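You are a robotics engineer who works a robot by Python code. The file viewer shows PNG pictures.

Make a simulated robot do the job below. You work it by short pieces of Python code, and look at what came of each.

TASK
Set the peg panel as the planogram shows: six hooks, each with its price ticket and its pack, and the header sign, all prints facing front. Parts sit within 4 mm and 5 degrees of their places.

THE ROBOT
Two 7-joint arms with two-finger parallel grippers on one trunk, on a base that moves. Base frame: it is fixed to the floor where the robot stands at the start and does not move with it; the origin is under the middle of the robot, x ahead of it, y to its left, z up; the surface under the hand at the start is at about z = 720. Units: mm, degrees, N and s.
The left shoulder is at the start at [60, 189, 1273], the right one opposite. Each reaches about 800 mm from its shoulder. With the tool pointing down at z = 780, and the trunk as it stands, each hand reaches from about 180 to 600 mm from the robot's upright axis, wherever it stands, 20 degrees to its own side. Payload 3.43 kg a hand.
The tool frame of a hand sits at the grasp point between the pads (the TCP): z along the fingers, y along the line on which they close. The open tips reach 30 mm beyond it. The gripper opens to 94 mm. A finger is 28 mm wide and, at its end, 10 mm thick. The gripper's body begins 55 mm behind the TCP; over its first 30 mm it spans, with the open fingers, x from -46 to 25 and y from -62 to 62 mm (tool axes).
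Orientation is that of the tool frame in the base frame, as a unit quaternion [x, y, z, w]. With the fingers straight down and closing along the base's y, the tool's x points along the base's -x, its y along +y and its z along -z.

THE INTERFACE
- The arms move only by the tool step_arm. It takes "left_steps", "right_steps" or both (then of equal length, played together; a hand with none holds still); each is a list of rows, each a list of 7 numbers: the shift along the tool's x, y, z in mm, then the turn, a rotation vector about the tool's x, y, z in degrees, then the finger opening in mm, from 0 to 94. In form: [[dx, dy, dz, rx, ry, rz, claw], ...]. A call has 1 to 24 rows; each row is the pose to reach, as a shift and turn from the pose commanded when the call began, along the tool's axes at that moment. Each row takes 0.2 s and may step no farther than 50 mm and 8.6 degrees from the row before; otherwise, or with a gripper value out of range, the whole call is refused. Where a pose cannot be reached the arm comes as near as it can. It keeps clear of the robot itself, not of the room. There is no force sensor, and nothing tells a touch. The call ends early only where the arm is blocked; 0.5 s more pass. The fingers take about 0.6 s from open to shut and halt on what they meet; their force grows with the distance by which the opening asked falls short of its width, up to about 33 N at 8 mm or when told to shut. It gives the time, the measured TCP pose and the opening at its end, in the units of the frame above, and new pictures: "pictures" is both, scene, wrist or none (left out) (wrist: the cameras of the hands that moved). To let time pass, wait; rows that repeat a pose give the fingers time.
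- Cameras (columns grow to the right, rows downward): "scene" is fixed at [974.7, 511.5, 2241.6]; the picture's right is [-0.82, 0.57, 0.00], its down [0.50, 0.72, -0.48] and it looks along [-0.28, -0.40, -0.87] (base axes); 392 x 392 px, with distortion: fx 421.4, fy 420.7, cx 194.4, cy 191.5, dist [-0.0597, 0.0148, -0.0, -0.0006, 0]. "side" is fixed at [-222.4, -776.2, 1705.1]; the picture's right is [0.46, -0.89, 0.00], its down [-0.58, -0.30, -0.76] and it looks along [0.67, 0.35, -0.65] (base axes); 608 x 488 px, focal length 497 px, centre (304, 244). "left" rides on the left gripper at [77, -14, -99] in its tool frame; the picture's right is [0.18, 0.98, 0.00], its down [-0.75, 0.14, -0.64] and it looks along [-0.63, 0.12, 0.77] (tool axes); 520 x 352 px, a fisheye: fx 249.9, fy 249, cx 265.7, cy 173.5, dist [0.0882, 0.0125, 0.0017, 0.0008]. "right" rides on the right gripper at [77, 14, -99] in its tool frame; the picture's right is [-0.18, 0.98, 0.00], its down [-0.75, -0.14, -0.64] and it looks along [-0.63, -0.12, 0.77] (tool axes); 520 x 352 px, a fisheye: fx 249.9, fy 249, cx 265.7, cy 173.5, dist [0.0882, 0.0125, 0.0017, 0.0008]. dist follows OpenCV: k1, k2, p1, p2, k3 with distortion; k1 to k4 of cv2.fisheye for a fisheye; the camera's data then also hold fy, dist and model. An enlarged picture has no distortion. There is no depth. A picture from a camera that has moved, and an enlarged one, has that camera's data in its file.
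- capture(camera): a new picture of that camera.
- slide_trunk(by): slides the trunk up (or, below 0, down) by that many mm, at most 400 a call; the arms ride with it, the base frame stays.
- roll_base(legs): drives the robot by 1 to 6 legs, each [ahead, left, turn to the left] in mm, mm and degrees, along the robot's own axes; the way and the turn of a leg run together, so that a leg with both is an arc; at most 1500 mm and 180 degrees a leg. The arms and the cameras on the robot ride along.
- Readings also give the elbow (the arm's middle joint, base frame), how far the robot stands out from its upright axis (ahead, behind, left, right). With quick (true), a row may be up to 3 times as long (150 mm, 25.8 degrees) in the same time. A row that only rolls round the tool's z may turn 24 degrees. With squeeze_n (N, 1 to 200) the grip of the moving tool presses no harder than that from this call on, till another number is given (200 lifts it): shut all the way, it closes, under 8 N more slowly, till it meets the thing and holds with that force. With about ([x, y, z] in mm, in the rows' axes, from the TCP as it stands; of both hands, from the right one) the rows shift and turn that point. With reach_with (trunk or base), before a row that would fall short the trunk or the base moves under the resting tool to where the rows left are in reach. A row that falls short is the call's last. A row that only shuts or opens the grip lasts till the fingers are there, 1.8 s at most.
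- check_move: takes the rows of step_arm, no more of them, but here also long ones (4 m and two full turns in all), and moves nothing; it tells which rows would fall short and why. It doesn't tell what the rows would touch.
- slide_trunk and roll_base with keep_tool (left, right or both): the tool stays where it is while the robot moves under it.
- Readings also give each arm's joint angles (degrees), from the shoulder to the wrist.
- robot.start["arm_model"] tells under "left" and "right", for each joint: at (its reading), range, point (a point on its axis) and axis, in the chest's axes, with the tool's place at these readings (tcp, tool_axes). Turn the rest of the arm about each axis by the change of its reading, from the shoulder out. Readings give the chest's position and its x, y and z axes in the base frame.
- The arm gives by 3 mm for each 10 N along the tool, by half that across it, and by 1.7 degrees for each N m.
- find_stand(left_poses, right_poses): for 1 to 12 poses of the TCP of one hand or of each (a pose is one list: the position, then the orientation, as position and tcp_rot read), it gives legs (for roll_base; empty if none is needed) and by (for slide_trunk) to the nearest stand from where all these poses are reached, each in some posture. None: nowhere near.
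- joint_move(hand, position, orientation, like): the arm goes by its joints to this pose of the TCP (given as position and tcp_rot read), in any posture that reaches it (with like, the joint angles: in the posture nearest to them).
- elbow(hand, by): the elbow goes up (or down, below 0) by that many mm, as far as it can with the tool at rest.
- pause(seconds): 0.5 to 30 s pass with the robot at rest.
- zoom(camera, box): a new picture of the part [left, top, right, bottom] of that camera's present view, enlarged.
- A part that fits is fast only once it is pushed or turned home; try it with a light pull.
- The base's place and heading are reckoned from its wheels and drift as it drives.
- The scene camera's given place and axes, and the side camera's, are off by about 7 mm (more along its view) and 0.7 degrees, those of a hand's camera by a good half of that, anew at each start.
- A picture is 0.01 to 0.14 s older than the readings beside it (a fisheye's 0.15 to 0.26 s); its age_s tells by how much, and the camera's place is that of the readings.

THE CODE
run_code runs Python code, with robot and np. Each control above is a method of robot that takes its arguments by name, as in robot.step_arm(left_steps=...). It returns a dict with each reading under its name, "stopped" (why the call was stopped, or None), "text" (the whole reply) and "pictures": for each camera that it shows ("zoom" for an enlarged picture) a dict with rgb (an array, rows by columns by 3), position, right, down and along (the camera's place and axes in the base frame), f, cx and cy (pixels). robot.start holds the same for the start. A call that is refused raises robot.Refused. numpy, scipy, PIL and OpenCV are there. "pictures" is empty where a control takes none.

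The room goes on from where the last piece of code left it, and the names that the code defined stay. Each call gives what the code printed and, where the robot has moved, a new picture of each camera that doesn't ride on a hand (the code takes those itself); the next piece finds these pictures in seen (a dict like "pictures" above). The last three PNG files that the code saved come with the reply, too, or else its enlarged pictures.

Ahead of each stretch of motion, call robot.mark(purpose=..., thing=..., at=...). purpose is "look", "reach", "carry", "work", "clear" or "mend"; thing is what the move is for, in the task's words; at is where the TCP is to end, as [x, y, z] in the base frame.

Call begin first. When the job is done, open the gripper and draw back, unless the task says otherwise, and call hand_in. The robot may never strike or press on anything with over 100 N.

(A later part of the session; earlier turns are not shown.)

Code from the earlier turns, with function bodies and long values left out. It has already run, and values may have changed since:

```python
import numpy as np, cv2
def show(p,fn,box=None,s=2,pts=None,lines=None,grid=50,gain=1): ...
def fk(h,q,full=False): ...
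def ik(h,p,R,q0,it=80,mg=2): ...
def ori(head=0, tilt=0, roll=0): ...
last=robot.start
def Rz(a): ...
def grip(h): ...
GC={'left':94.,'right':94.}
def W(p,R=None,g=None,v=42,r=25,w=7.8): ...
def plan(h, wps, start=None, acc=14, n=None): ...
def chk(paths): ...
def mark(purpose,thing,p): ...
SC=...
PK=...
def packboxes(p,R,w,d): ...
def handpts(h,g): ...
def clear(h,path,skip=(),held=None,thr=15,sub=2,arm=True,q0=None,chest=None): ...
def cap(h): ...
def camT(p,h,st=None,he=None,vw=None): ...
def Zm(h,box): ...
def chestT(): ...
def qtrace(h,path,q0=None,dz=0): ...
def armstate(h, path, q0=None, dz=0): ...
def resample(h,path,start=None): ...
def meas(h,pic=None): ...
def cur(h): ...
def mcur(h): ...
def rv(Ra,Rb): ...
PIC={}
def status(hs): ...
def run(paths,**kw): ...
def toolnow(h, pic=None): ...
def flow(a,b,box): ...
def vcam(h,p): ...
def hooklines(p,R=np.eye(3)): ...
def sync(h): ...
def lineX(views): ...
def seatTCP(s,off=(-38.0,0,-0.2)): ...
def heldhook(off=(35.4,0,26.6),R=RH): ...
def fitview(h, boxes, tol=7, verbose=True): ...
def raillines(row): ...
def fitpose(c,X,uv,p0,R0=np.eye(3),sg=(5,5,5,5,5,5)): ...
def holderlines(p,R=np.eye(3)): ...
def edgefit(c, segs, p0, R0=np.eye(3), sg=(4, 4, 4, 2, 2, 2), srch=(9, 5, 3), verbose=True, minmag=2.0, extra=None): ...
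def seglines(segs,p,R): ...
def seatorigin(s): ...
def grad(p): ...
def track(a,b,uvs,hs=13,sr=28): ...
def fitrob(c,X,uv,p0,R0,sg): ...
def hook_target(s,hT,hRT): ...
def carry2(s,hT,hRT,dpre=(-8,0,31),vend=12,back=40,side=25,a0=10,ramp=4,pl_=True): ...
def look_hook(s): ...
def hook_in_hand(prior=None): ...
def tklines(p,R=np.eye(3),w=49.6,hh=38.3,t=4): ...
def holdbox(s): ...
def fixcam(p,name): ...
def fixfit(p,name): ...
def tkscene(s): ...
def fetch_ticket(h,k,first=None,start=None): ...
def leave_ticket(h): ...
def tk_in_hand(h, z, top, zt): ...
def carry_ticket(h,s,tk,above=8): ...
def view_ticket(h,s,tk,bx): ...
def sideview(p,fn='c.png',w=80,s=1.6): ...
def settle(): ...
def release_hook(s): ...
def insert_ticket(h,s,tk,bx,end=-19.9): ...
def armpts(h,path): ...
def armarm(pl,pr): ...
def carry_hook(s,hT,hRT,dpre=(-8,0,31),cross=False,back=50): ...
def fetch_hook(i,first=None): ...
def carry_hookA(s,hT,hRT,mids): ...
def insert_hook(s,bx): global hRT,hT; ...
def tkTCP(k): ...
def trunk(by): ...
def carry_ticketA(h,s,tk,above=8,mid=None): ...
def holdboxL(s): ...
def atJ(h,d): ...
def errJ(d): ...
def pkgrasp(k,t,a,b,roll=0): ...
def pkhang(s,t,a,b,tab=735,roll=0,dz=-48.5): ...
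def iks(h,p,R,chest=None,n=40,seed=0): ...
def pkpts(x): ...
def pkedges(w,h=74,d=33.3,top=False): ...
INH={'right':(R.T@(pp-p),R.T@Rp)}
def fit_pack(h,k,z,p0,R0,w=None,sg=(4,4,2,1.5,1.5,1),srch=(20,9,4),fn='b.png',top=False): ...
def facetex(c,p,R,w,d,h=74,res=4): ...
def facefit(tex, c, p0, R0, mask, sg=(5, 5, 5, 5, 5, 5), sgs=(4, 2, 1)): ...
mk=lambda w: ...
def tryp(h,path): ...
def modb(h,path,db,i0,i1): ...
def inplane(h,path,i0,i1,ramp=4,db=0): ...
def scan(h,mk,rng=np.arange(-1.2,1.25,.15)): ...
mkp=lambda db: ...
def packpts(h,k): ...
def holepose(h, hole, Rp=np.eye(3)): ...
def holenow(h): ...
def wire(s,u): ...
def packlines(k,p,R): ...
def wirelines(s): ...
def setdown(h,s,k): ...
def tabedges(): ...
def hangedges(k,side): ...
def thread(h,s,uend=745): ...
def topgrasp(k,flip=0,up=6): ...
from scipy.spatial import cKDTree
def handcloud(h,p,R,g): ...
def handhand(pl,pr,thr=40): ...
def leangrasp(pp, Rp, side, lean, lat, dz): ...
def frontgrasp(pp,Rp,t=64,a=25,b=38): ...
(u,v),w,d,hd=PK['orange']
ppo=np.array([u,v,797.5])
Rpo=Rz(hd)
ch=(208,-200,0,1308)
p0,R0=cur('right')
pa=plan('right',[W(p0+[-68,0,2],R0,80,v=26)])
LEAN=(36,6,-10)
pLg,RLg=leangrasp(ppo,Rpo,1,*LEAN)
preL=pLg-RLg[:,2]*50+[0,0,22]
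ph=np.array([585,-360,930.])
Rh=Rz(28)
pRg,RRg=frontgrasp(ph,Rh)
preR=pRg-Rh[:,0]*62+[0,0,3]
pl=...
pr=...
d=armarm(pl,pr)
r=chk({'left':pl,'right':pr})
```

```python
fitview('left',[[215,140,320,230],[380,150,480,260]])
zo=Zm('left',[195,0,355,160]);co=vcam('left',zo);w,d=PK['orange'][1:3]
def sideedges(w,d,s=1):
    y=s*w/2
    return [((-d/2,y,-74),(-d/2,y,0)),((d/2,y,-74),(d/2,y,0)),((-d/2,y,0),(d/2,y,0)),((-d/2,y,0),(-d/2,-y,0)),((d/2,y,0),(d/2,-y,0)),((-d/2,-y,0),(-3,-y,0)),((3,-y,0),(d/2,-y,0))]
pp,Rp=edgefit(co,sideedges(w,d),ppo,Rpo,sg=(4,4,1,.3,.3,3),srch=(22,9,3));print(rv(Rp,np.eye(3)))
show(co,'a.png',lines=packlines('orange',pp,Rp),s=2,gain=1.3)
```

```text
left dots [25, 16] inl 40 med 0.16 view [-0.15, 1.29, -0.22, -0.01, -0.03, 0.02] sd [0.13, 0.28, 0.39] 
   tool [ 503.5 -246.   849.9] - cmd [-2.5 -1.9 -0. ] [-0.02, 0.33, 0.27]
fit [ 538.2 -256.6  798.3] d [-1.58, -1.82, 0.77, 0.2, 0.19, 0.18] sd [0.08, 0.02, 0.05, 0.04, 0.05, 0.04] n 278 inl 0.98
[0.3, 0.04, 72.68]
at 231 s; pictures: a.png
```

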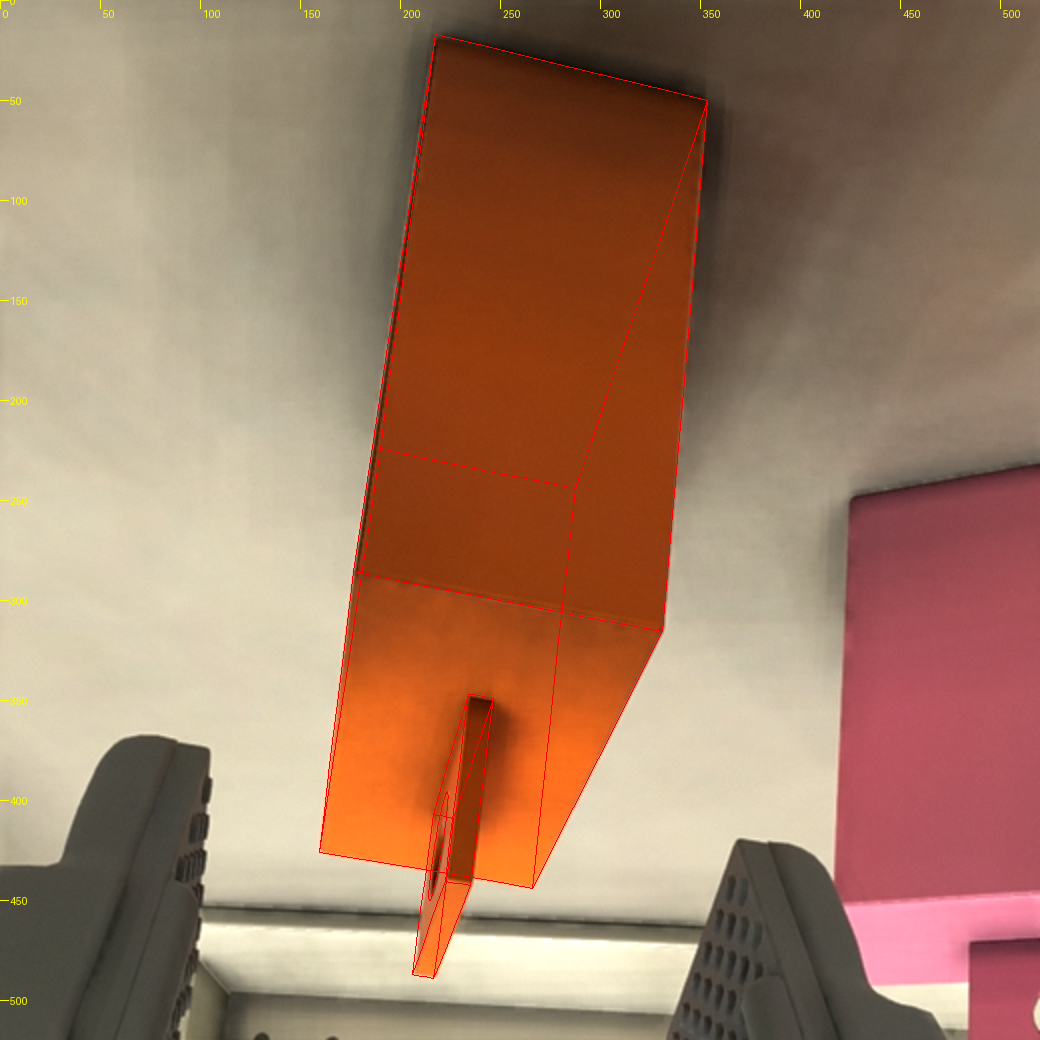

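```python
ppo=np.array([538.2,-256.6,798.0]);Rpo=Rz(72.7);PK['orange']=((538.2,-256.6),69.5,33.5,72.7);SC['pk_orange']=packboxes(ppo,Rpo,69.5,33.5)
sync('left');pLg,RLg=leangrasp(ppo,Rpo,1,*LEAN)
pa=plan('left',[W(pLg-RLg[:,2]*15+[0,0,14],RLg,54,v=22,r=10),W(pLg,RLg,52,v=14)])
pL2,RL2=leangrasp(ph,Rh,1,*LEAN)
def heldpts(pp,Rp,p,R,k):
    INH['tmp']=(R.T@(pp-p),R.T@Rp);return packpts('tmp',k)
pb=plan('left',[W(pLg+[3,0,45],RLg,v=22,r=15),W([585,-275,900],ori(-48,36),v=30,r=35),W(pL2,RL2,v=26)],start=(pLg,RLg,22.))
print(len(pa),len(pb));qtrace('left',pa+pb);clear('left',pa,thr=20);clear('left',pb[2:],skip=('pk_orange',),held=heldpts(ppo,Rpo,pLg,RLg,'orange'),thr=40)
rr=[(*cur('right'),90.)];handhand(pa+pb,rr,60);armarm(pa+pb,rr);r=chk({'left':pa+pb})
if 'every row' in r['text']:
    run({'left':pa});run({'left':[(pLg,RLg,20.)]},squeeze_n=15);settle()
    zo=Zm('left',[175,50,355,230]);fitview('left',[[380,130,500,250],[330,100,420,200]]);co=vcam('left',zo);show(co,'a.png',lines=packlines('orange',ppo,Rpo),s=2,gain=1.3)
```

```text
sync left [-2.5 -1.9 -0. ] [-0.02, 0.33, 0.27]
5 12
   0 [ 508. -247.  842.] [-57.  58.  62.  72.  32. -45.  11.] 0.0
   1 [ 518. -250.  824.] [-56.  63.  60.  67.  32. -44.   9.] 0.0
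   2 [ 526. -253.  809.] [-55.  67.  58.  64.  31. -43.   8.] 0.0
   3 [ 530. -254.  796.] [-54.  70.  57.  61.  31. -43.   7.] 0.0
   4 [ 532. -255.  788.] [-54.  73.  56.  59.  31. -42.   7.] 0.0
   5 [ 533. -255.  796.] [-53.  71.  56.  61.  31. -42.   7.] 0.0
   6 [ 534. -255.  814.] [-53.  66.  58.  64.  31. -43.   7.] 0.0
   7 [ 537. -255.  832.] [-53.  61.  59.  67.  29. -43.   7.] 0.0
   8 [ 545. -259.  846.] [-50.  58.  60.  69.  23. -43.   5.] 0.0
   9 [ 556. -263.  861.] [-45.  54.  61.  71.  13. -42.   3.] 0.0
   10 [ 568. -268.  877.] [-41.  51.  60.  73.   4. -40.   1.] 0.0
   11 [ 578. -274.  892.] [-38.  48.  59.  74.  -6. -38.  -0.] 0.0
   12 [ 583. -288.  901.] [-37.  47.  58.  74. -12. -35.   0.] 0.0
   13 [ 584. -307.  908.] [-38.  47.  56.  73. -16. -33.   2.] 0.0
   14 [ 583. -330.  914.] [-40.  48.  53.  72. -20. -30.   4.] 0.0
   15 [ 582. -348.  918.] [-42.  49.  51.  71. -24. -28.   6.] 0.0
   16 [ 582. -355.  920.] [-42.  49.  50.  71. -25. -28.   7.] 0.0
left clear: {('fing', 'pk_orange'): (9.2, 4)} | ik err 0.0 q [-54.0, 73.0, 56.0, 59.0, 31.0, -42.0, 7.0]
left clear: {} | ik err 0.0 q [-42.0, 49.0, 50.0, 71.0, -25.0, -28.0, 7.0]
left-right hands {('body', 'fing'): (39.7, 7), ('fing', 'fing'): (40.7, 15)}
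arm to arm (axes) [162, 162, 164, 166, 167, 165, 160, 156, 153, 150, 147, 145, 136, 121, 105, 94, 91]
check: 17 rows; every row is in reach
!!! t: 233.5
left_position: [495.5, -325.8, 788.1]
left_tcp_rot: [0.203, 0.928, -0.069, 0.304]
left_grip_width: 51.7
left_joint angles: [-53.7, 72.0, 55.1, 59.5, 32.1, -41.8, 6.2]
left_elbow: [383.0, -270.4, 1228.7]
right_position: [448.0, -464.7, 891.6]
right_tcp_rot: [-0.146, 0.835, 0.091, 0.523]
right_grip_width: 89.2
right_joint angles: [50.3, 58.7, 80.6, 66.7, -68.0, -71.7, -26.9]
right_elbow: [321.7, -599.3, 1242.6]
left joints allow a turn about the tool's z of: [180.0, 0.0]
trunk travel left (down, up): [-873.0, 117.0]
robot x, y, heading: [176.7, -223.8, -8.3]
stands out: [369.0, 262.0, 279.0, 430.0]
chest position: [175.8, -224.9, 1301.2]
chest axes: [[0.99, -0.141, -0.0009], [0.141, 0.99, 0.0015], [0.0007, -0.0016, 1.0]]
stopped in row 5 (left hand): the arm was blocked; the commanded pose is now the measured one
left cmd [ 532.5 -254.8  788. ] | read [ 4.8 -3.1  2.4] [-0.23, -0.08, 0.41] | cam [ 2.9 -3.8  4.4] [-0.01, -0.15, 0.34] | grip 51.7 q [-54, 72, 55, 60, 32, -42, 6]
t 233.5 chest [ 208.1 -202.9 1304.6]
left cmd [ 532.5 -254.8  788. ] | read [ 5.1 -3.1  2.4] [0.02, -0.1, 0.37] | cam [ 3.1 -3.9  4.5] [0.02, -0.2, 0.35] | grip 37.7 q [-54, 72, 55, 60, 32, -42, 6]
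t 234.8 chest [ 208.1 -202.9 1304.7]
left dots [5, 0] inl 5 med 0.33 view [0.35, 0.57, -1.38, 0.01, 0.15, 0.01] sd [0.69, 0.64, 0.59] 
   tool [ 535.6 -258.   790.8] - cmd [ 3.2 -3.2  2.8] [0.01, -0.02, 0.37]
at 235 s; pictures: scene, side, a.png
```

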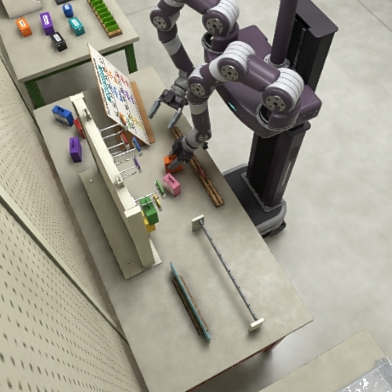

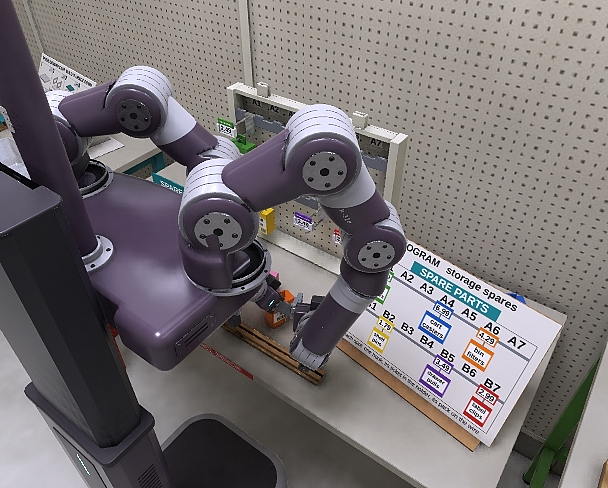

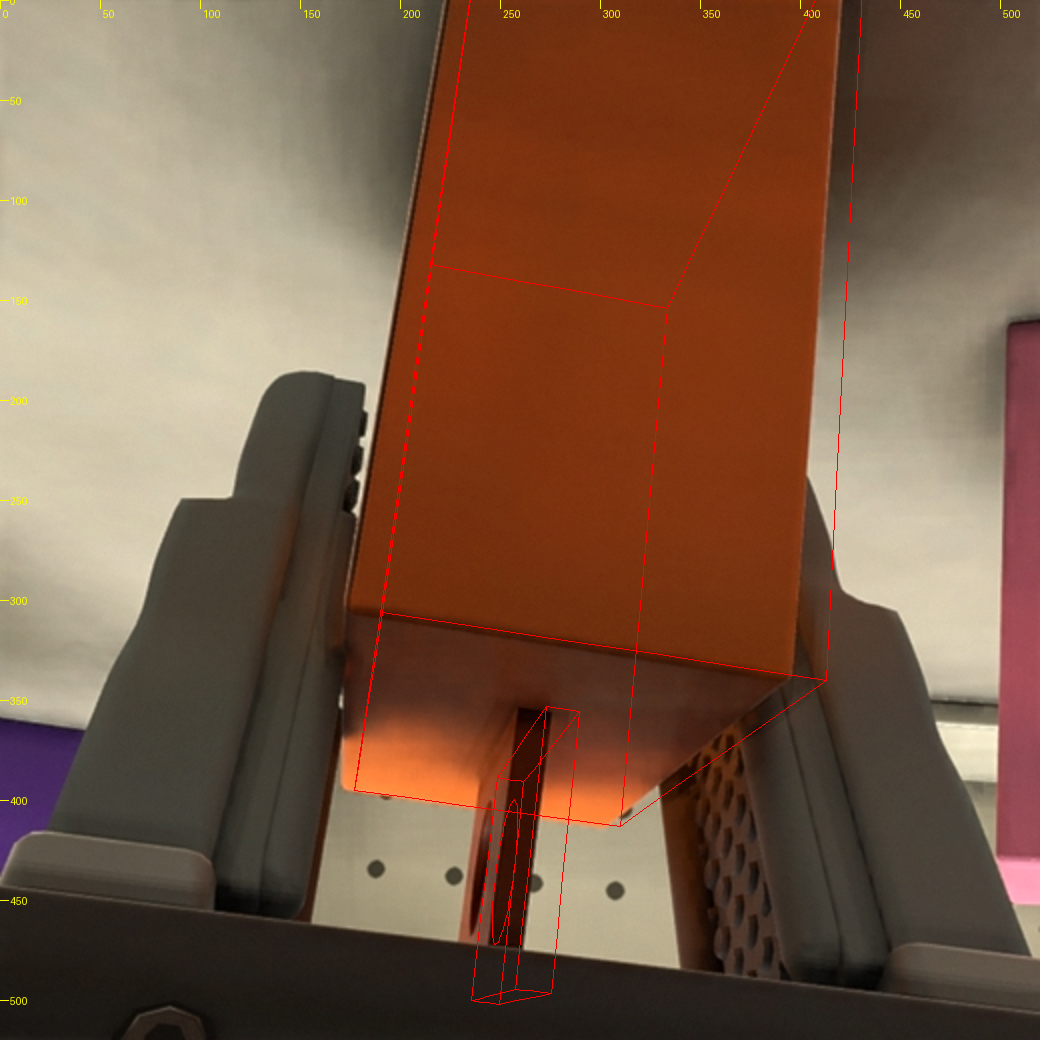

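```python
show(Zm('scene',[160,20,290,150]),'a.png',s=2,gain=1.5);show(Zm('side',[100,100,340,340]),'b.png',s=1.6,gain=1.4)
cp,cR=chestT();q=np.array(last['left_joint angles']);print(np.round(fk('left',q,True)[2]));print(np.round(fk('right',np.array(last['right_joint angles']),True)[2]))
PIC['right']=cap('right');show(PIC['right'],'c.png',s=2,gain=1.2)
```

```text
[[  59.  189. -100.]
 [  59.  189.    0.]
 [ 148.   67.   50.]
 [ 211.  -18.  -74.]
 [ 226.  -38. -164.]
 [ 213.  -21. -346.]
 [ 253.  -33. -403.]]
[[  59. -189. -100.]
 [  59. -189.    0.]
 [ 145. -293.   83.]
 [ 194. -353.  -60.]
 [ 190. -348. -153.]
 [ 140. -287. -318.]
 [ 195. -257. -349.]]
at 235 s; pictures: a.png, b.png, c.png
```

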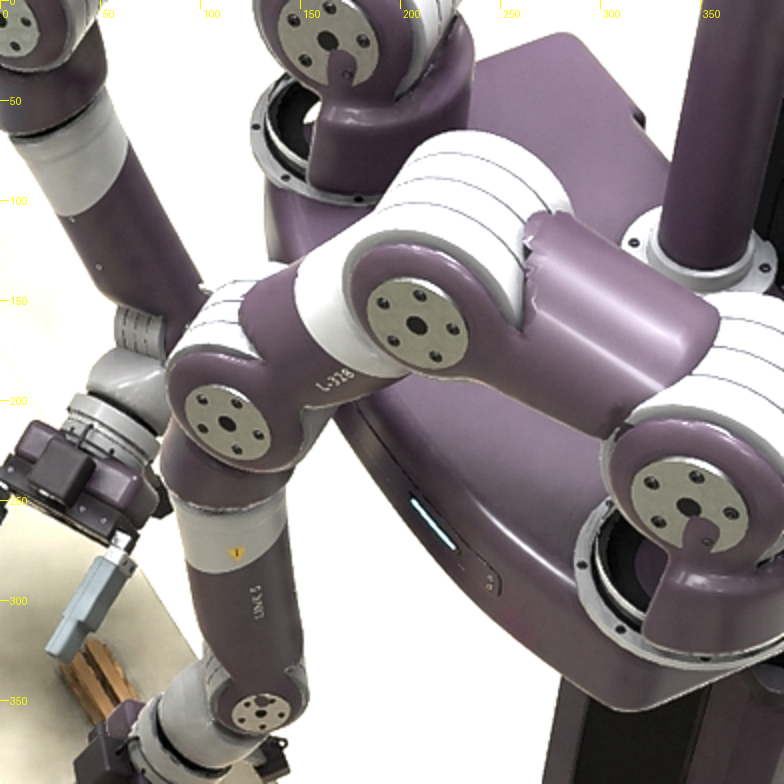

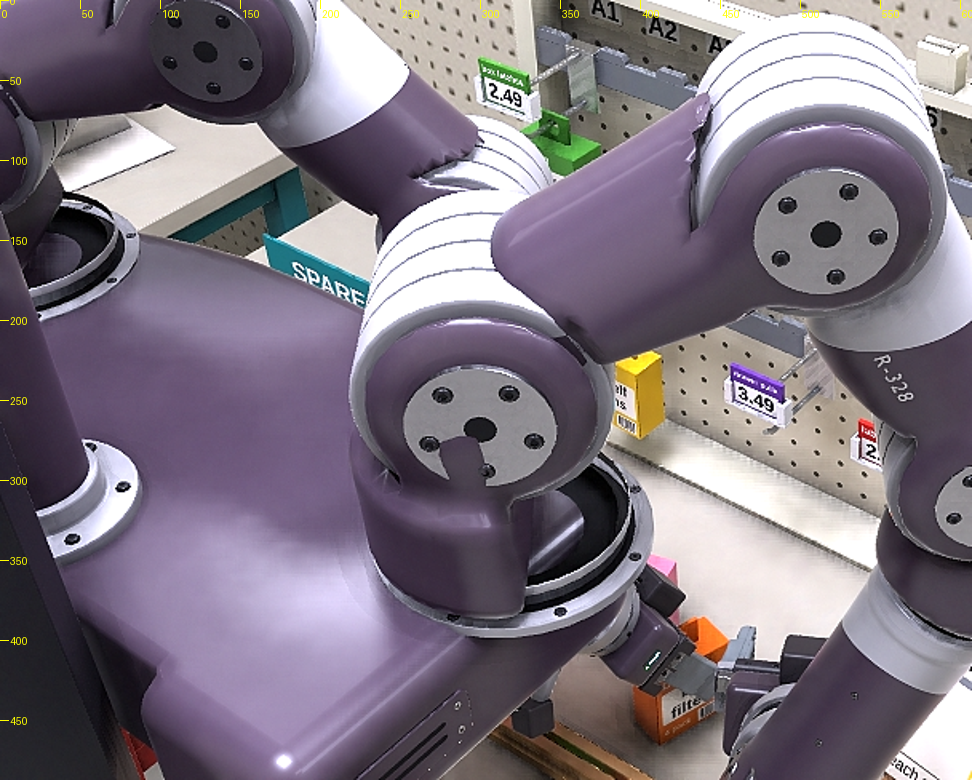

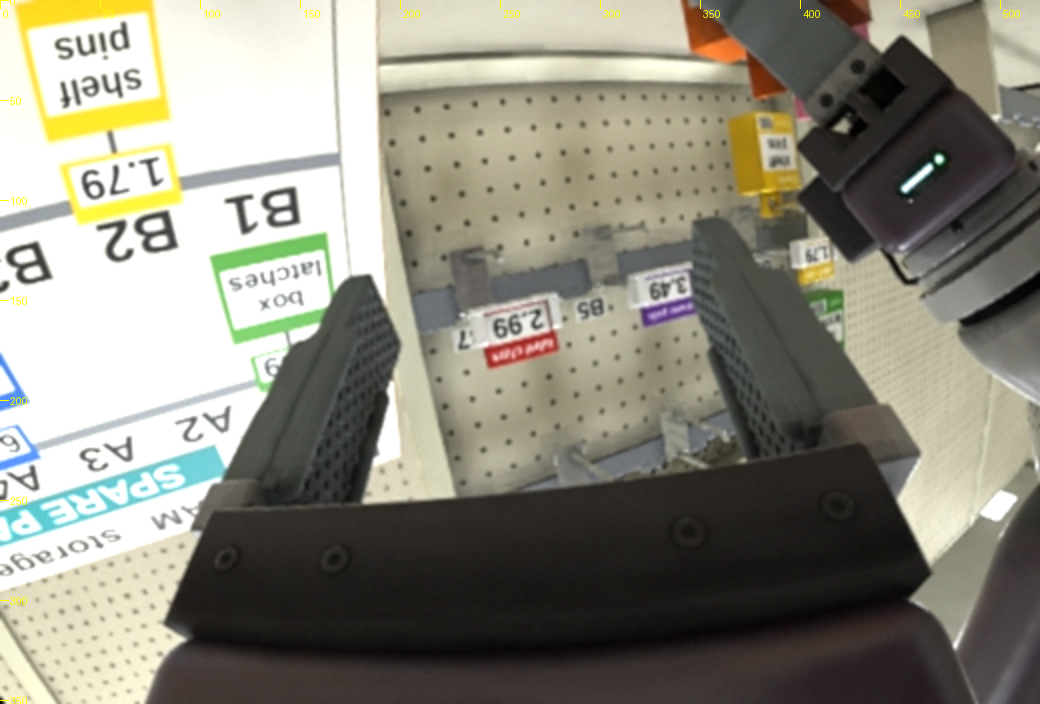

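```python
w,d=PK['orange'][1:3]
pp,Rp=edgefit(co,sideedges(w,d),ppo+Rpo@[-2.2,0,0],Rpo,sg=(3,3,1,1,1,2),srch=(14,7,3))
p,R=toolnow('left');INH['left']=(R.T@(pp-p),R.T@Rp);print(INH['left'][0]);sync('left');GC['left']=20.
def packpose(h,pp,Rp):
    o,Rr=INH[h];R=Rp@Rr.T;return pp-R@o,R
p0,R0=cur('left');pL2,RL2=packpose('left',ph,Rh)
pb=plan('left',[W(p0+[12,0,42],R0,v=22,r=15),W([590,-275,900],ori(-48,36),v=30,r=35),W(pL2,RL2,v=26)])
clear('left',pb[2:],skip=('pk_orange',),held=packpts('left','orange'),thr=40);r=chk({'left':pb})
if 'every row' in r['text']:
    mark('carry','orange pack to the right hand',pL2);run({'left':pb});settle()
    PIC['right']=cap('right');show(camT(PIC['right'],'right'),'b.png',s=2,gain=1.2,lines=packlines('orange',ph,Rh))
```

```text
fit [ 537.4 -258.9  798.1] d [-0.12, -0.19, 0.06, 0.79, -0.55, 0.64] sd [0.06, 0.02, 0.02, 0.04, 0.03, 0.04] n 257 inl 0.93
[-5.9 -0.3 -4.7]
sync left [ 3.2 -3.2  2.8] [0.01, -0.02, 0.37]
left clear: {} | ik err 0.0 q [-42.0, 50.0, 49.0, 71.0, -28.0, -27.0, 10.0]
check: 12 rows; every row is in reach
left cmd [ 584.2 -358.1  922.7] | read [-0.1 -0.9  1.3] [0.08, -0.19, -0.28] | cam [-1.1 -0.3  0.7] [0.09, -0.18, -0.34] | grip 37.7 q [-42, 50, 48, 72, -28, -27, 9]
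t 238.2 chest [ 208.5 -203.  1304.7]
at 239 s; pictures: scene, side, b.png
```

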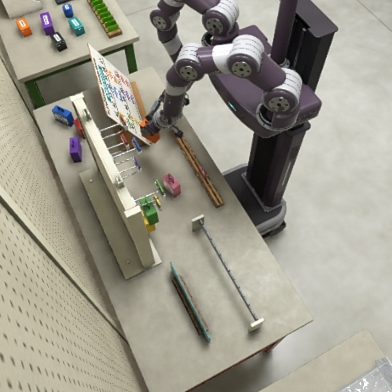

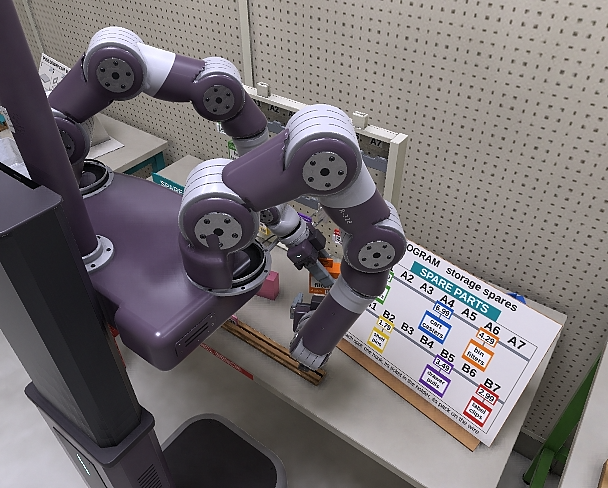

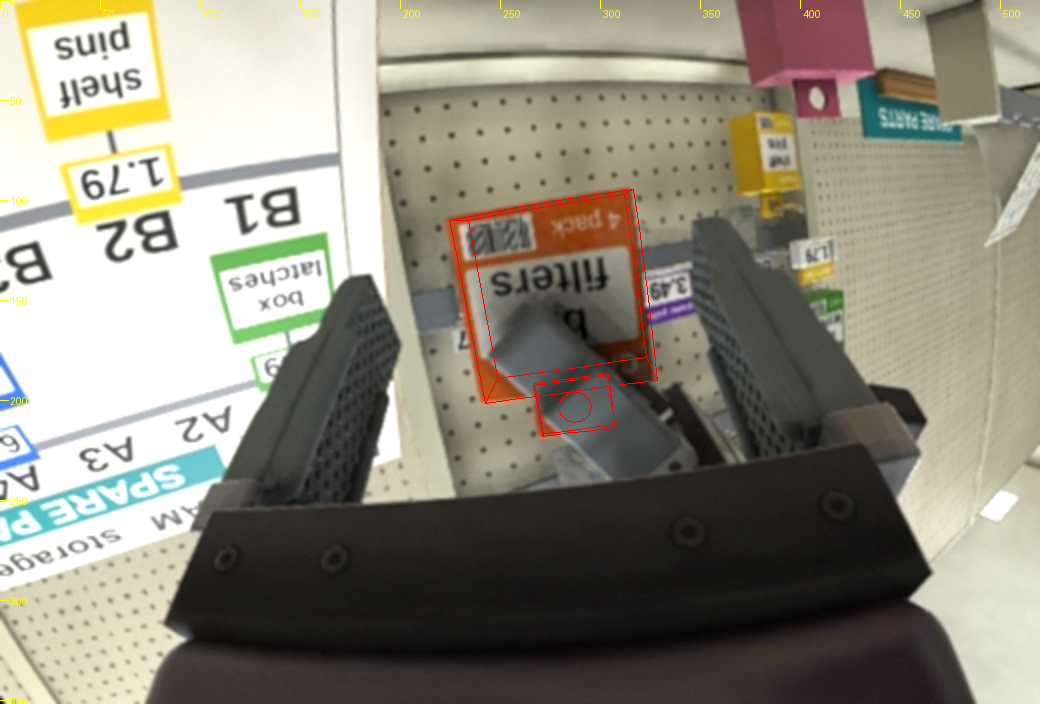

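```python
fitview('right',[[190,40,290,140],[270,35,370,135],[215,190,285,260]])
zq=Zm('right',[200,80,350,230]);cq=vcam('right',zq)
pp,Rp=edgefit(cq,pkedges(w,74,d),ph,Rh,sg=(2,3,3,1.5,1,1),srch=(12,6,3));print(rv(Rp,Rh))
show(cq,'a.png',s=2,gain=1.2,lines=packlines('orange',pp,Rp))
sync('right');pRg,RRg=frontgrasp(pp,Rp,64,25.5,39)
pa=plan('right',[W(pRg,RRg,88,v=18)])
ll=[(*toolnow('left',cap('left')),38.)];handhand(ll,pa,40);handhand([(ll[0][0],ll[0][1],54.)],[(pRg,RRg,70.)],40);chk({'right':pa})
```

```text
right dots [33, 48, 14] inl 94 med 0.17 view [0.57, 1.62, -0.18, 0.01, -0.09, 0.06] sd [0.09, 0.12, 0.22] 
   tool [ 508.6 -401.9  893.8] - cmd [ 0.4 -1.1 -1.2] [0.12, -0.08, -0.15]
fit [ 584.4 -360.2  929.6] d [-0.58, -0.24, -0.37, 0.17, 0.02, -0.03] sd [0.27, 0.1, 0.07, 0.12, 0.23, 0.84] n 179 inl 0.99
[0.17, 0.02, -0.03]
sync right [ 0.4 -1.1 -1.2] [0.12, -0.08, -0.15]
left-right hands {('fing', 'fing'): (17.6, 4), ('body', 'body'): (20.3, 4), ('fing', 'body'): (21.1, 4), ('body', 'fing'): (32.3, 4)}
left-right hands {('body', 'body'): (20.3, 0), ('fing', 'body'): (13.2, 0), ('body', 'fing'): (32.7, 0), ('fing', 'fing'): (8.6, 0)}
check: 5 rows; every row is in reach
at 239 s; pictures: scene, side, a.png
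```

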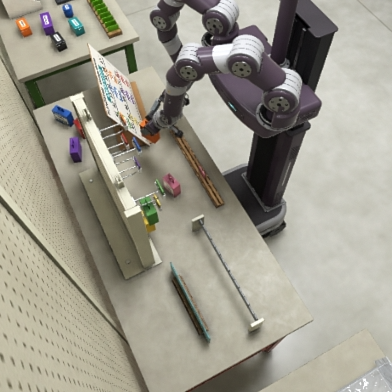

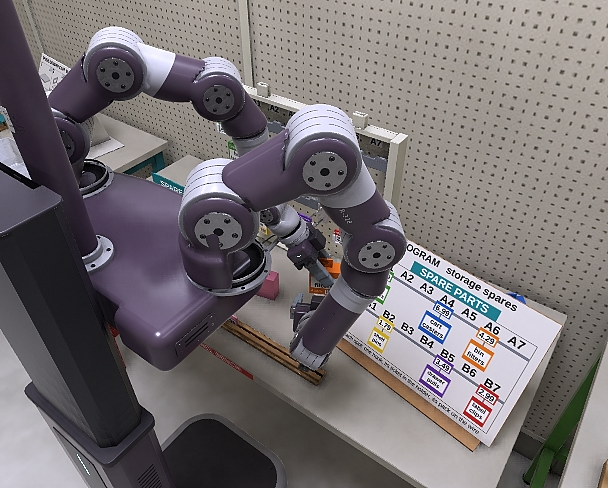

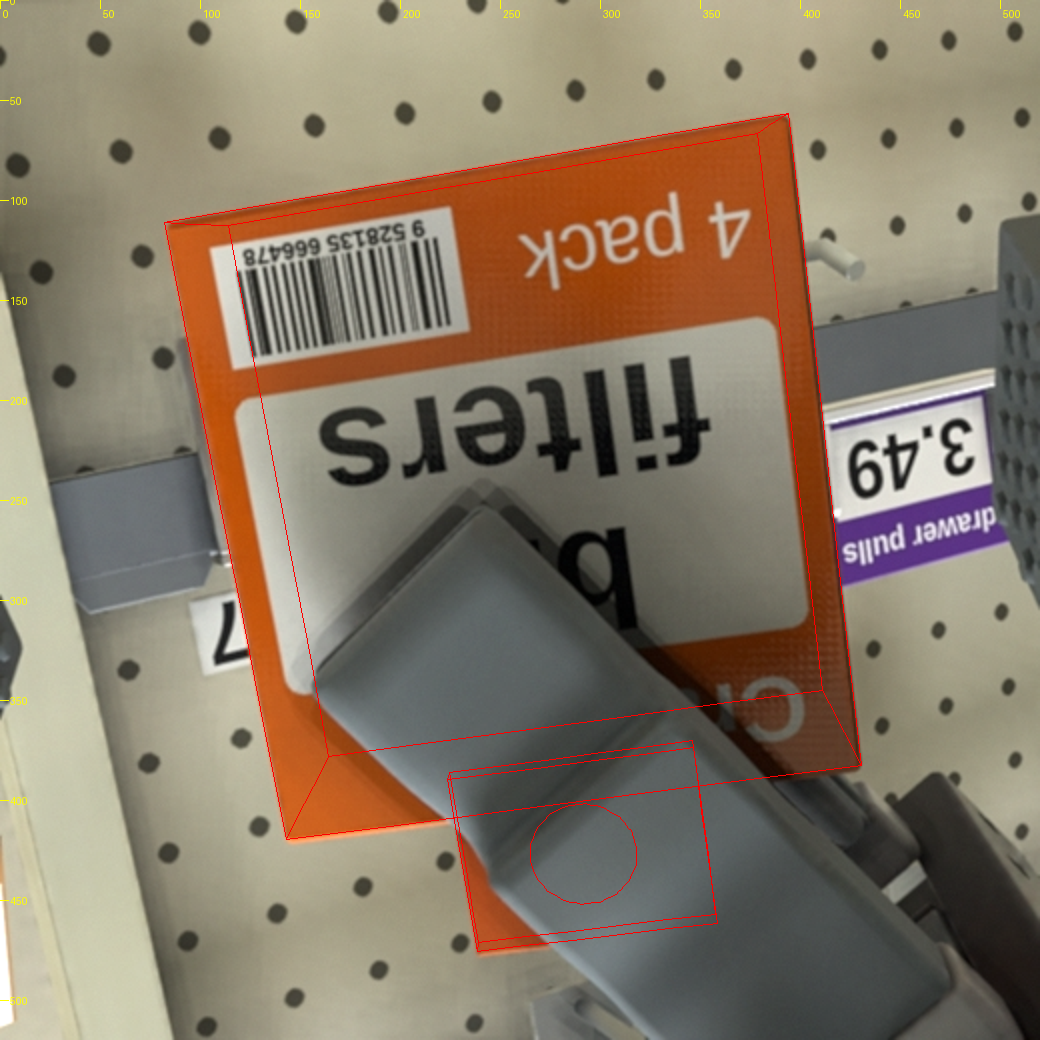

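```python
mark('reach','orange pack, from the left hand',pRg)
if run({'right':pa}):
    settle();fitview('right',[[190,20,300,110],[290,10,400,100]]);p,R=toolnow('right');print('pack in tool',R.T@(pp-p))
    zq=Zm('right',[170,70,360,260]);cq=vcam('right',zq);pp,Rp=edgefit(cq,pkedges(w,74,d),pp,Rp,sg=(1,2,1,1,1,1),srch=(10,5,3));off=R.T@(pp-p);print('pack in tool',off)
    show(cq,'a.png',s=2,gain=1.2,lines=packlines('orange',pp,Rp))
    if abs(off[1])<2.2:
        run({'right':[(*cur('right'),w-12)]},squeeze_n=15)
        if grip('right')<w+3: run({'left':[(*cur('left'),50.)]})
        settle();fitview('right',[[190,20,300,110],[290,10,400,100]]);zq=Zm('right',[170,70,360,260])
        pp2,Rp2=fit_pack('right','orange',zq,pp,Rp,w=min(w,grip('right')+.3),sg=(1,1.5,1,1,1,1),srch=(12,6,3))
```

```text
right cmd [ 561.9 -372.1  890.6] | read [ 1.3  0.4 -0.2] [0.16, 0.18, -0.0] | cam [ 2.   0.3 -1.8] [0.1, 0.17, -0.08] | grip 88.3 q [27, 59, 78, 64, -49, -78, -18]
t 240.4 chest [ 208.3 -202.4 1304.1]
right dots [29, 39] inl 68 med 0.15 view [-1.0, 0.32, 1.28, -0.07, -0.03, 0.02] sd [0.2, 0.14, 0.28] 
   tool [ 562.9 -371.6  890.1] - cmd [ 1.   0.5 -0.5] [0.03, 0.13, -0.07]
pack in tool [-46.2   0.1   4.6]
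fit [ 585.  -359.9  929.8] d [0.53, 0.3, 0.19, -0.1, 0.21, 0.23] sd [0.25, 0.06, 0.05, 0.08, 0.14, 0.83] n 179 inl 0.97
pack in tool [-46.6   0.1   5. ]
right cmd [ 561.9 -372.1  890.6] | read [ 0.5 -0.2 -0.6] [0.37, 0.25, -0.13] | cam [-0.  -0.4 -1.5] [0.27, 0.15, 0.07] | grip 69.4 q [27, 59, 78, 64, -49, -78, -18]
t 242.4 chest [ 208.3 -202.4 1304.1]
left cmd [ 584.2 -358.1  922.7] | read [ 0.5 -0.7 -0.3] [-0.31, 0.17, -0.17] | cam [-1.6 -1.2  1.5] [-0.28, -0.01, -0.26] | grip 49.6 q [-42, 50, 48, 72, -29, -27, 10]
t 243.0 chest [ 208.3 -202.4 1304.1]
right dots [28, 39] inl 67 med 0.14 view [0.67, 0.1, 2.96, -0.13, -0.11, -0.0] sd [0.21, 0.14, 0.27] 
   tool [ 562.4 -371.5  890. ] - cmd [ 0.6  0.6 -0.6] [0.2, 0.18, -0.06]
fit [ 585.8 -359.3  929.9] d [0.81, 0.68, 0.07, 0.08, 0.11, 0.08] sd [0.26, 0.06, 0.05, 0.08, 0.17, 0.87] n 178 inl 0.77
pack top centre from TCP [23.3 12.2 39.9] in tool axes [-47.4   0.2   6.2] turn [0.08, 0.11, 0.08]
at 244 s; pictures: scene, side, a.png, b.png
```

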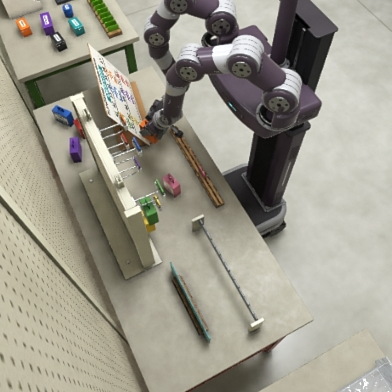

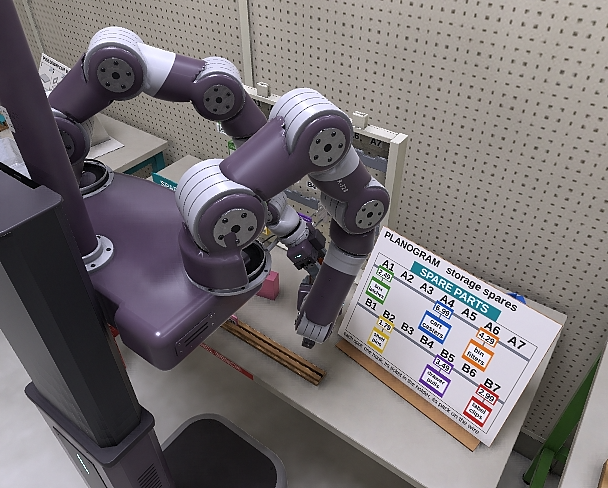

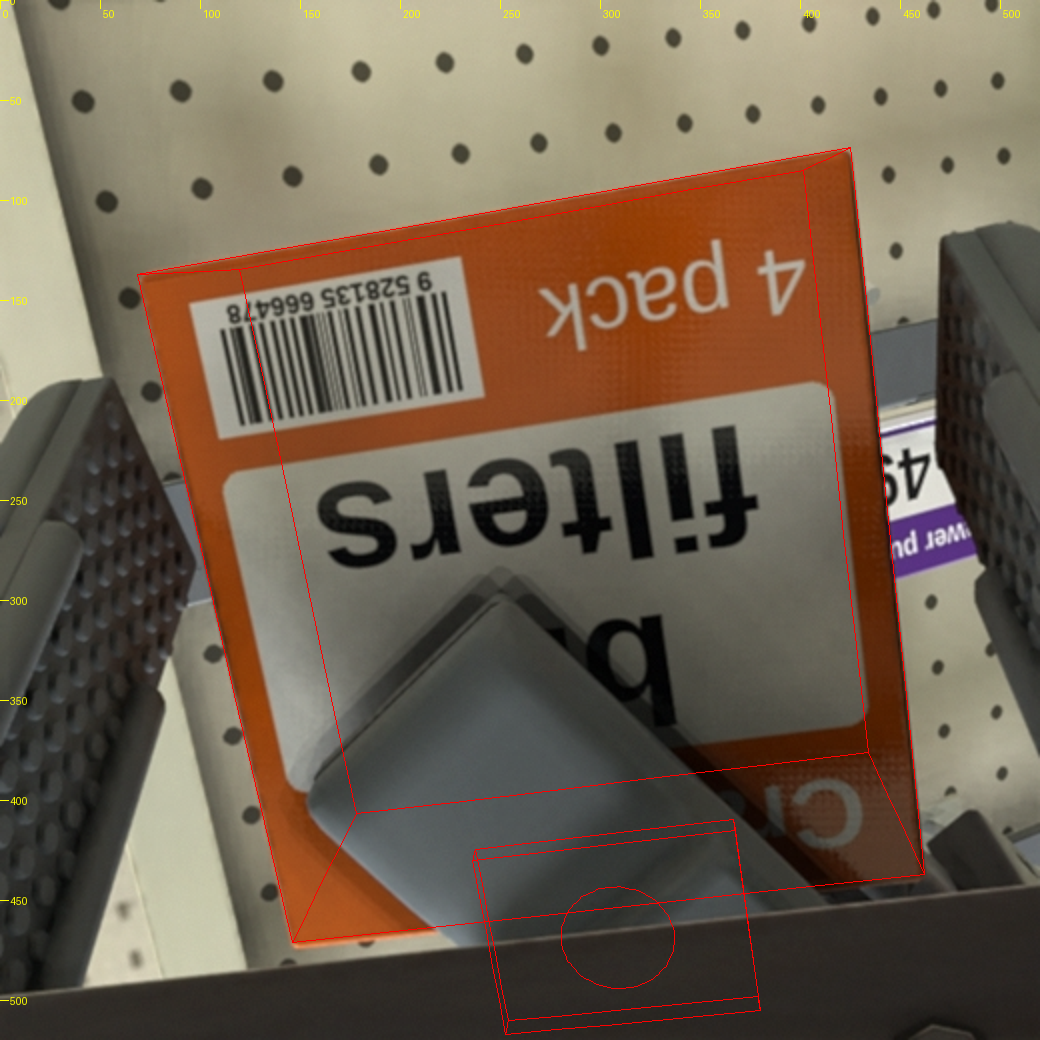

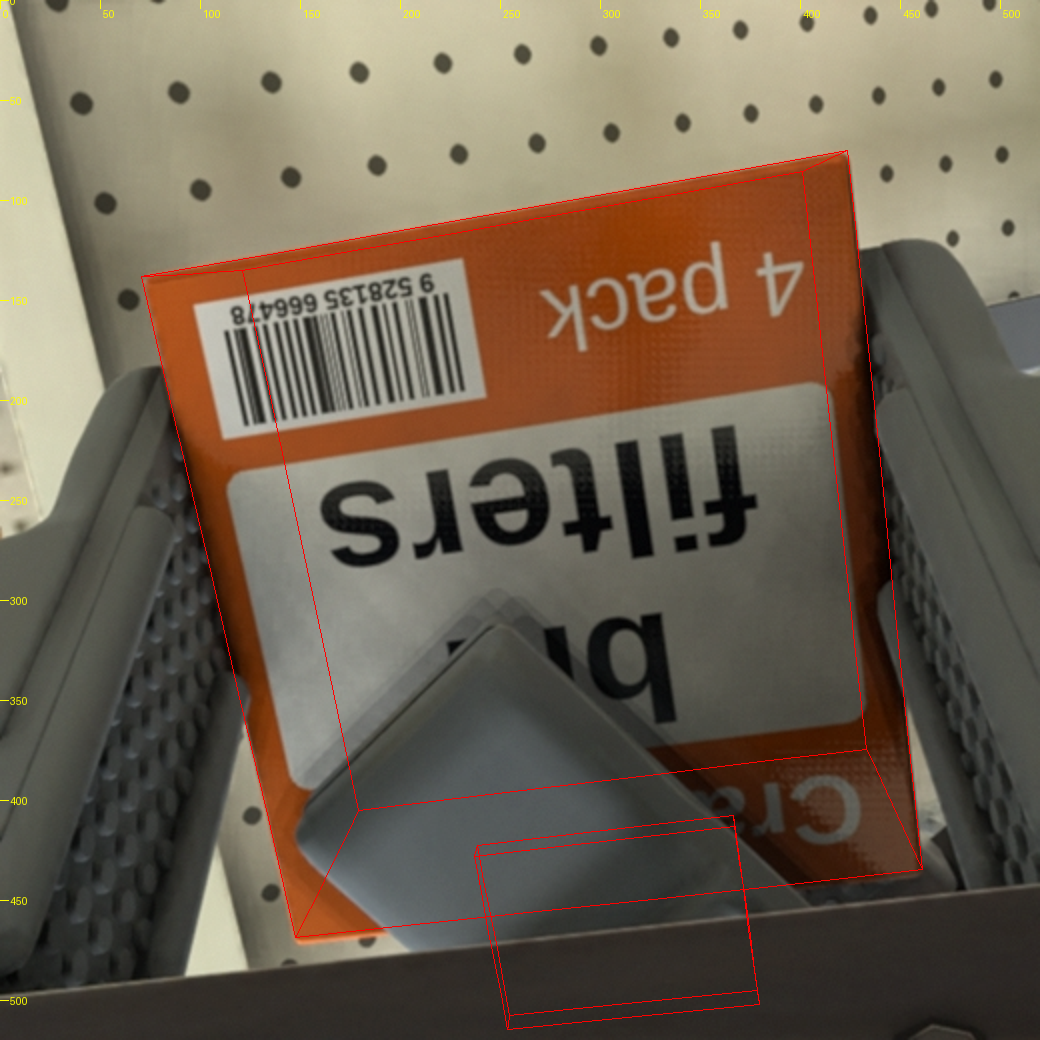

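```python
p,R=toolnow('right');INH['right']=(R.T@(pp+[0.3,0.2,0]-p),R.T@Rp)
def ikn(h,p,R,ch,q0):
    cp=np.array([ch[0],ch[1],ch[3]]);cR=Rz(ch[2]);q,e=ik(h,cR.T@(p-cp),cR.T@R,q0,it=150);pts=fk(h,q,True)[2]
    return np.round(q).astype(int).tolist(),round(float(e),1),'reach',int(np.linalg.norm(pts[5]-pts[1])),'j5',np.round(pts[4]).astype(int).tolist(),'wr',np.round(pts[5]).astype(int).tolist()
for ch in [(290,-500,15,1290),(300,-530,15,1270),(280,-520,20,1270)]:
    print(ch)
    for k in ('red','purple','blue'):
        p_,R_=topgrasp(k);hd=PK[k][3];R_=ori(hd+90,0);print('  ',k,ikn('right',p_,R_,ch,[0,80,20,50,0,40,{'red':-90,'purple':120,'blue':50}[k]]))
    phh=np.array([720,-530,1110.]);Rhh=Rz(-35)
    print('   HO right',ikn('right',phh+[0,0,6],ori(55,0),ch,[0,40,20,90,0,40,-30]));print('   HO left',ikn('left',*frontgrasp(phh,Rhh),ch,[-30,30,60,100,0,-70,0]))
    for s in ('A4','B5','B7'):
        for uu in (660,745): print('   ',s,uu,ikn('left',*frontgrasp(wire(s,uu)-[0,0,12.5],np.eye(3)),ch,[0,50,75,70,0,-80,0]))
```

```text
(290, -500, 15, 1290)
   red ([8, 78, 27, 54, 0, 21, -87], 0.0, 'reach', 513, 'j5', [418, -239, -110], 'wr', [483, -248, -281])
   purple ([-3, 99, 8, 30, 0, 43, 127], 0.0, 'reach', 579, 'j5', [440, -171, -146], 'wr', [565, -165, -281])
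   blue ([21, 88, 17, 42, 0, 32, 49], 0.0, 'reach', 553, 'j5', [412, -321, -126], 'wr', [505, -356, -281])
   HO right ([-8, 19, 23, 107, 0, 31, -32], 0.0, 'reach', 353, 'j5', [314, -153, 189], 'wr', [408, -140, 31])
   HO left ([-38, 25, 53, 100, -12, -62, 0], 0.0, 'reach', 301, 'j5', [269, 23, 56], 'wr', [273, 20, -128])
    A4 660 ([29, 23, 73, 92, -41, -70, -6], 0.0, 'reach', 276, 'j5', [268, 303, 3], 'wr', [244, 290, -179])
    A4 745 ([16, 31, 66, 82, -32, -62, 1], 0.0, 'reach', 333, 'j5', [320, 266, 0], 'wr', [326, 268, -184])
    B5 660 ([14, 72, 71, 53, -26, -79, -8], 0.0, 'reach', 408, 'j5', [279, 244, -192], 'wr', [228, 232, -369])
    B5 745 ([5, 76, 61, 47, -19, -68, -1], 0.0, 'reach', 451, 'j5', [323, 211, -190], 'wr', [311, 210, -374])
    B7 660 ([-28, 72, 73, 54, 12, -83, 4], 0.0, 'reach', 400, 'j5', [251, 87, -195], 'wr', [197, 116, -369])
    B7 745 ([-23, 76, 63, 48, 8, -70, 1], 0.0, 'reach', 444, 'j5', [297, 86, -191], 'wr', [280, 94, -374])
(300, -530, 15, 1270)
   red ([4, 73, 29, 58, 0, 20, -83], 0.0, 'reach', 497, 'j5', [420, -212, -88], 'wr', [481, -216, -261])
   purple ([-6, 93, 11, 35, 0, 41, 130], 0.0, 'reach', 570, 'j5', [444, -147, -122], 'wr', [563, -134, -261])
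   blue ([17, 80, 22, 49, 0, 29, 53], 0.0, 'reach', 533, 'j5', [419, -299, -100], 'wr', [503, -324, -261])
   HO right ([-13, 18, 21, 107, 0, 34, -27], 0.0, 'reach', 359, 'j5', [304, -132, 203], 'wr', [406, -109, 51])
   HO left ([-33, 20, 54, 106, -17, -63, 0], 0.0, 'reach', 275, 'j5', [269, 53, 76], 'wr', [271, 52, -108])
    A4 660 ([36, 20, 70, 95, -49, -67, -4], 0.0, 'reach', 276, 'j5', [255, 330, 25], 'wr', [242, 321, -159])
    A4 745 ([23, 28, 64, 84, -39, -60, 3], 0.0, 'reach', 330, 'j5', [311, 294, 20], 'wr', [324, 299, -164])
    B5 660 ([24, 67, 72, 57, -35, -77, -10], 0.0, 'reach', 394, 'j5', [273, 284, -172], 'wr', [227, 263, -349])
    B5 745 ([12, 71, 63, 51, -26, -68, -2], 0.0, 'reach', 436, 'j5', [322, 244, -170], 'wr', [309, 241, -354])
    B7 660 ([-17, 67, 76, 59, 2, -86, 1], 0.0, 'reach', 377, 'j5', [262, 127, -178], 'wr', [196, 147, -349])
    B7 745 ([-16, 69, 66, 53, 1, -73, 0], 0.0, 'reach', 421, 'j5', [304, 117, -172], 'wr', [278, 125, -354])
(280, -520, 20, 1270)
   red ([11, 73, 29, 58, 0, 20, -85], 0.0, 'reach', 499, 'j5', [414, -261, -89], 'wr', [476, -273, -261])
   purple ([1, 92, 12, 36, 0, 40, 128], 0.0, 'reach', 569, 'j5', [446, -196, -121], 'wr', [564, -198, -261])
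   blue ([24, 82, 20, 47, 0, 30, 51], 0.0, 'reach', 539, 'j5', [404, -345, -103], 'wr', [488, -383, -261])
   HO right ([-5, 17, 21, 108, 0, 34, -30], 0.0, 'reach', 355, 'j5', [307, -168, 203], 'wr', [410, -160, 51])
   HO left ([-38, 24, 50, 100, -19, -58, 2], 0.0, 'reach', 310, 'j5', [273, 24, 75], 'wr', [290, 11, -108])
    A4 660 ([23, 22, 68, 92, -42, -65, -1], 0.0, 'reach', 291, 'j5', [290, 285, 25], 'wr', [285, 283, -159])
    A4 745 ([12, 30, 61, 80, -35, -57, 5], 0.0, 'reach', 352, 'j5', [338, 248, 18], 'wr', [364, 253, -164])
    B5 660 ([10, 67, 69, 56, -28, -75, -6], 0.0, 'reach', 406, 'j5', [302, 233, -169], 'wr', [264, 226, -349])
    B5 745 ([2, 73, 59, 48, -22, -63, 0], 0.0, 'reach', 454, 'j5', [342, 197, -170], 'wr', [344, 197, -354])
    B7 660 ([-25, 67, 72, 57, 4, -80, 1], 0.0, 'reach', 393, 'j5', [270, 92, -172], 'wr', [223, 113, -349])
    B7 745 ([-23, 71, 61, 50, 3, -67, 0], 0.0, 'reach', 442, 'j5', [311, 81, -170], 'wr', [303, 84, -354])
at 244 s; pictures: none, as the robot has not moved
```

```python
sync('right');PIC['left']=cap('left');p0,R0=cur('left')
WATCH=(np.array([575,-95,1050.]),ori(-35,50))
pl=plan('left',[W(p0-R0[:,2]*50+[0,0,12],R0,52,v=24,r=15),W([572,-230,1020],ori(-50,42),56,v=40,r=40),W(*WATCH,60,v=36)])
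pe,Re=holepose('right',wire('A6',684)+[0,0,-1.0]);p1,R1=cur('right')
pr=[(p1,R1,GC['right'])]*5+plan('right',[W(pe+[-60,-35,-25],ori(10,64),v=32,r=35),W(pe,Re,v=24)])
print(len(pl),len(pr));qtrace('left',pl);qtrace('right',pr[5:]);clear('left',pl,skip=('pk_orange',),thr=40);clear('right',pr,skip=('pk_orange',),held=packpts('right','orange'),thr=40);handhand(pl,pr,60);armarm(pl,pr);chk({'left':pl,'right':pr})
```

```text
sync right [ 0.6  0.6 -0.6] [0.2, 0.18, -0.06]
12 14
   0 [ 582. -355.  930.] [-42.  48.  49.  73. -28. -27.   9.] 0.0
   1 [ 578. -346.  947.] [-41.  43.  50.  77. -28. -28.   9.] 0.0
   2 [ 573. -336.  967.] [-40.  38.  51.  82. -29. -28.   8.] 0.0
   3 [ 571. -318.  981.] [-39.  33.  54.  86. -27. -30.   6.] 0.0
   4 [ 572. -286.  996.] [-35.  27.  58.  91. -24. -35.   3.] 0.0
   5 [ 572. -251. 1010.] [-30.  22.  61.  96. -22. -40.   0.] 0.0
   6 [ 572. -217. 1022.] [-25.  18.  64. 101. -22. -45.  -1.] 0.0
   7 [ 573. -185. 1030.] [-19.  15.  66. 104. -24. -49.  -3.] 0.0
   8 [ 574. -152. 1037.] [-12.  13.  68. 107. -26. -53.  -5.] 0.0
   9 [ 574. -121. 1044.] [ -4.  11.  69. 109. -30. -56.  -6.] 0.0
   10 [ 575. -102. 1048.] [  1.  11.  69. 110. -32. -58.  -7.] 0.0
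   11 [ 575.  -95. 1050.] [  3.  11.  69. 110. -34. -58.  -7.] 0.0
   0 [ 565. -367.  897.] [ 24.  57.  79.  66. -45. -79. -17.] 0.0
   1 [ 571. -357.  916.] [ 16.  52.  81.  70. -36. -83. -15.] 0.0
   2 [ 580. -342.  942.] [  5.  45.  82.  77. -21. -86.  -9.] 0.0
   3 [ 590. -327.  968.] [ -7.  37.  82.  83.  -7. -86.  -3.] 0.0
   4 [ 602. -313.  988.] [-16.  32.  80.  87.   5. -83.   2.] 0.0
   5 [ 617. -301. 1000.] [-22.  30.  77.  88.  13. -79.   4.] 0.0
   6 [ 636. -290. 1009.] [-26.  29.  74.  88.  20. -75.   4.] 0.0
   7 [ 652. -281. 1016.] [-28.  29.  71.  86.  26. -71.   3.] 0.0
   8 [ 658. -277. 1019.] [-29.  30.  70.  86.  28. -69.   3.] 0.0
left clear: {} | ik err 0.0 q [3.0, 11.0, 69.0, 110.0, -33.0, -58.0, -7.0]
right clear: {('held', 'tkB7'): (30.6, 11), ('held', 'tkB5'): (32.7, 11.5), ('held', 'hkA6'): (6.8, 13), ('held', 'tkA6'): (21.0, 13)} | ik err 0.0 q [-29.0, 30.0, 70.0, 86.0, 28.0, -69.0, 3.0]
left-right hands {('body', 'body'): (27.8, 0), ('fing', 'body'): (14.8, 1), ('body', 'wrist'): (58.8, 0), ('body', 'fing'): (41.3, 0), ('fing', 'fing'): (6.2, 0)}
arm to arm (axes) [48, 64, 85, 106, 136, 162, 175, 181, 189, 201, 206, 200, 187, 182]
check: 14 rows; every row is in reach
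at 244 s; pictures: scene, side
```

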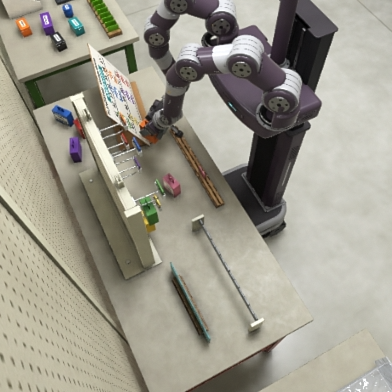

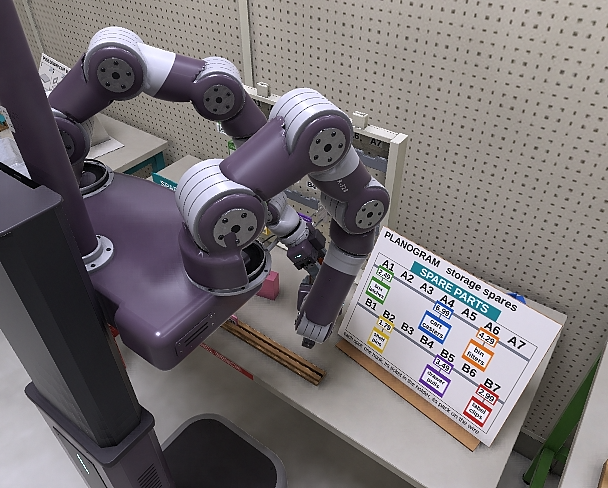

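```python
mark('carry','orange pack to the wire of A6 (left hand draws back)',holepose('right',wire('A6',742))[0])
if run({'left':pl,'right':pr}):
    settle();PIC['right']=cap('right');PIC['left']=cap('left')
    show(camT(PIC['right'],'right'),'a.png',s=2,gain=1.2);show(camT(PIC['left'],'left'),'b.png',s=2,gain=1.2)
```

```text
["left joints allow a turn about the tool's z of: [170.0, -180.0]", "right joints allow a turn about the tool's z of: [170.0, -180.0]"]
left cmd [ 575.  -95. 1050.] | read [-0.1 -0.8 -2.2] [-0.43, -0.07, -0.2] | cam [-0.1 -0.7 -1. ] [-0.24, 0.01, -0.15] | grip 59.8 q [2, 12, 69, 110, -33, -59, -7]
right cmd [ 658.5 -276.9 1018.5] | read [-1.  -1.5  0.2] [-0.3, 0.12, -0.2] | cam [-0.5 -1.1 -0.4] [-0.34, 0.13, -0.1] | grip 69.3 q [-29, 29, 70, 86, 28, -70, 3]
t 247.8 chest [ 209.  -199.9 1303.6]
at 248 s; pictures: scene, side, a.png, b.png
```

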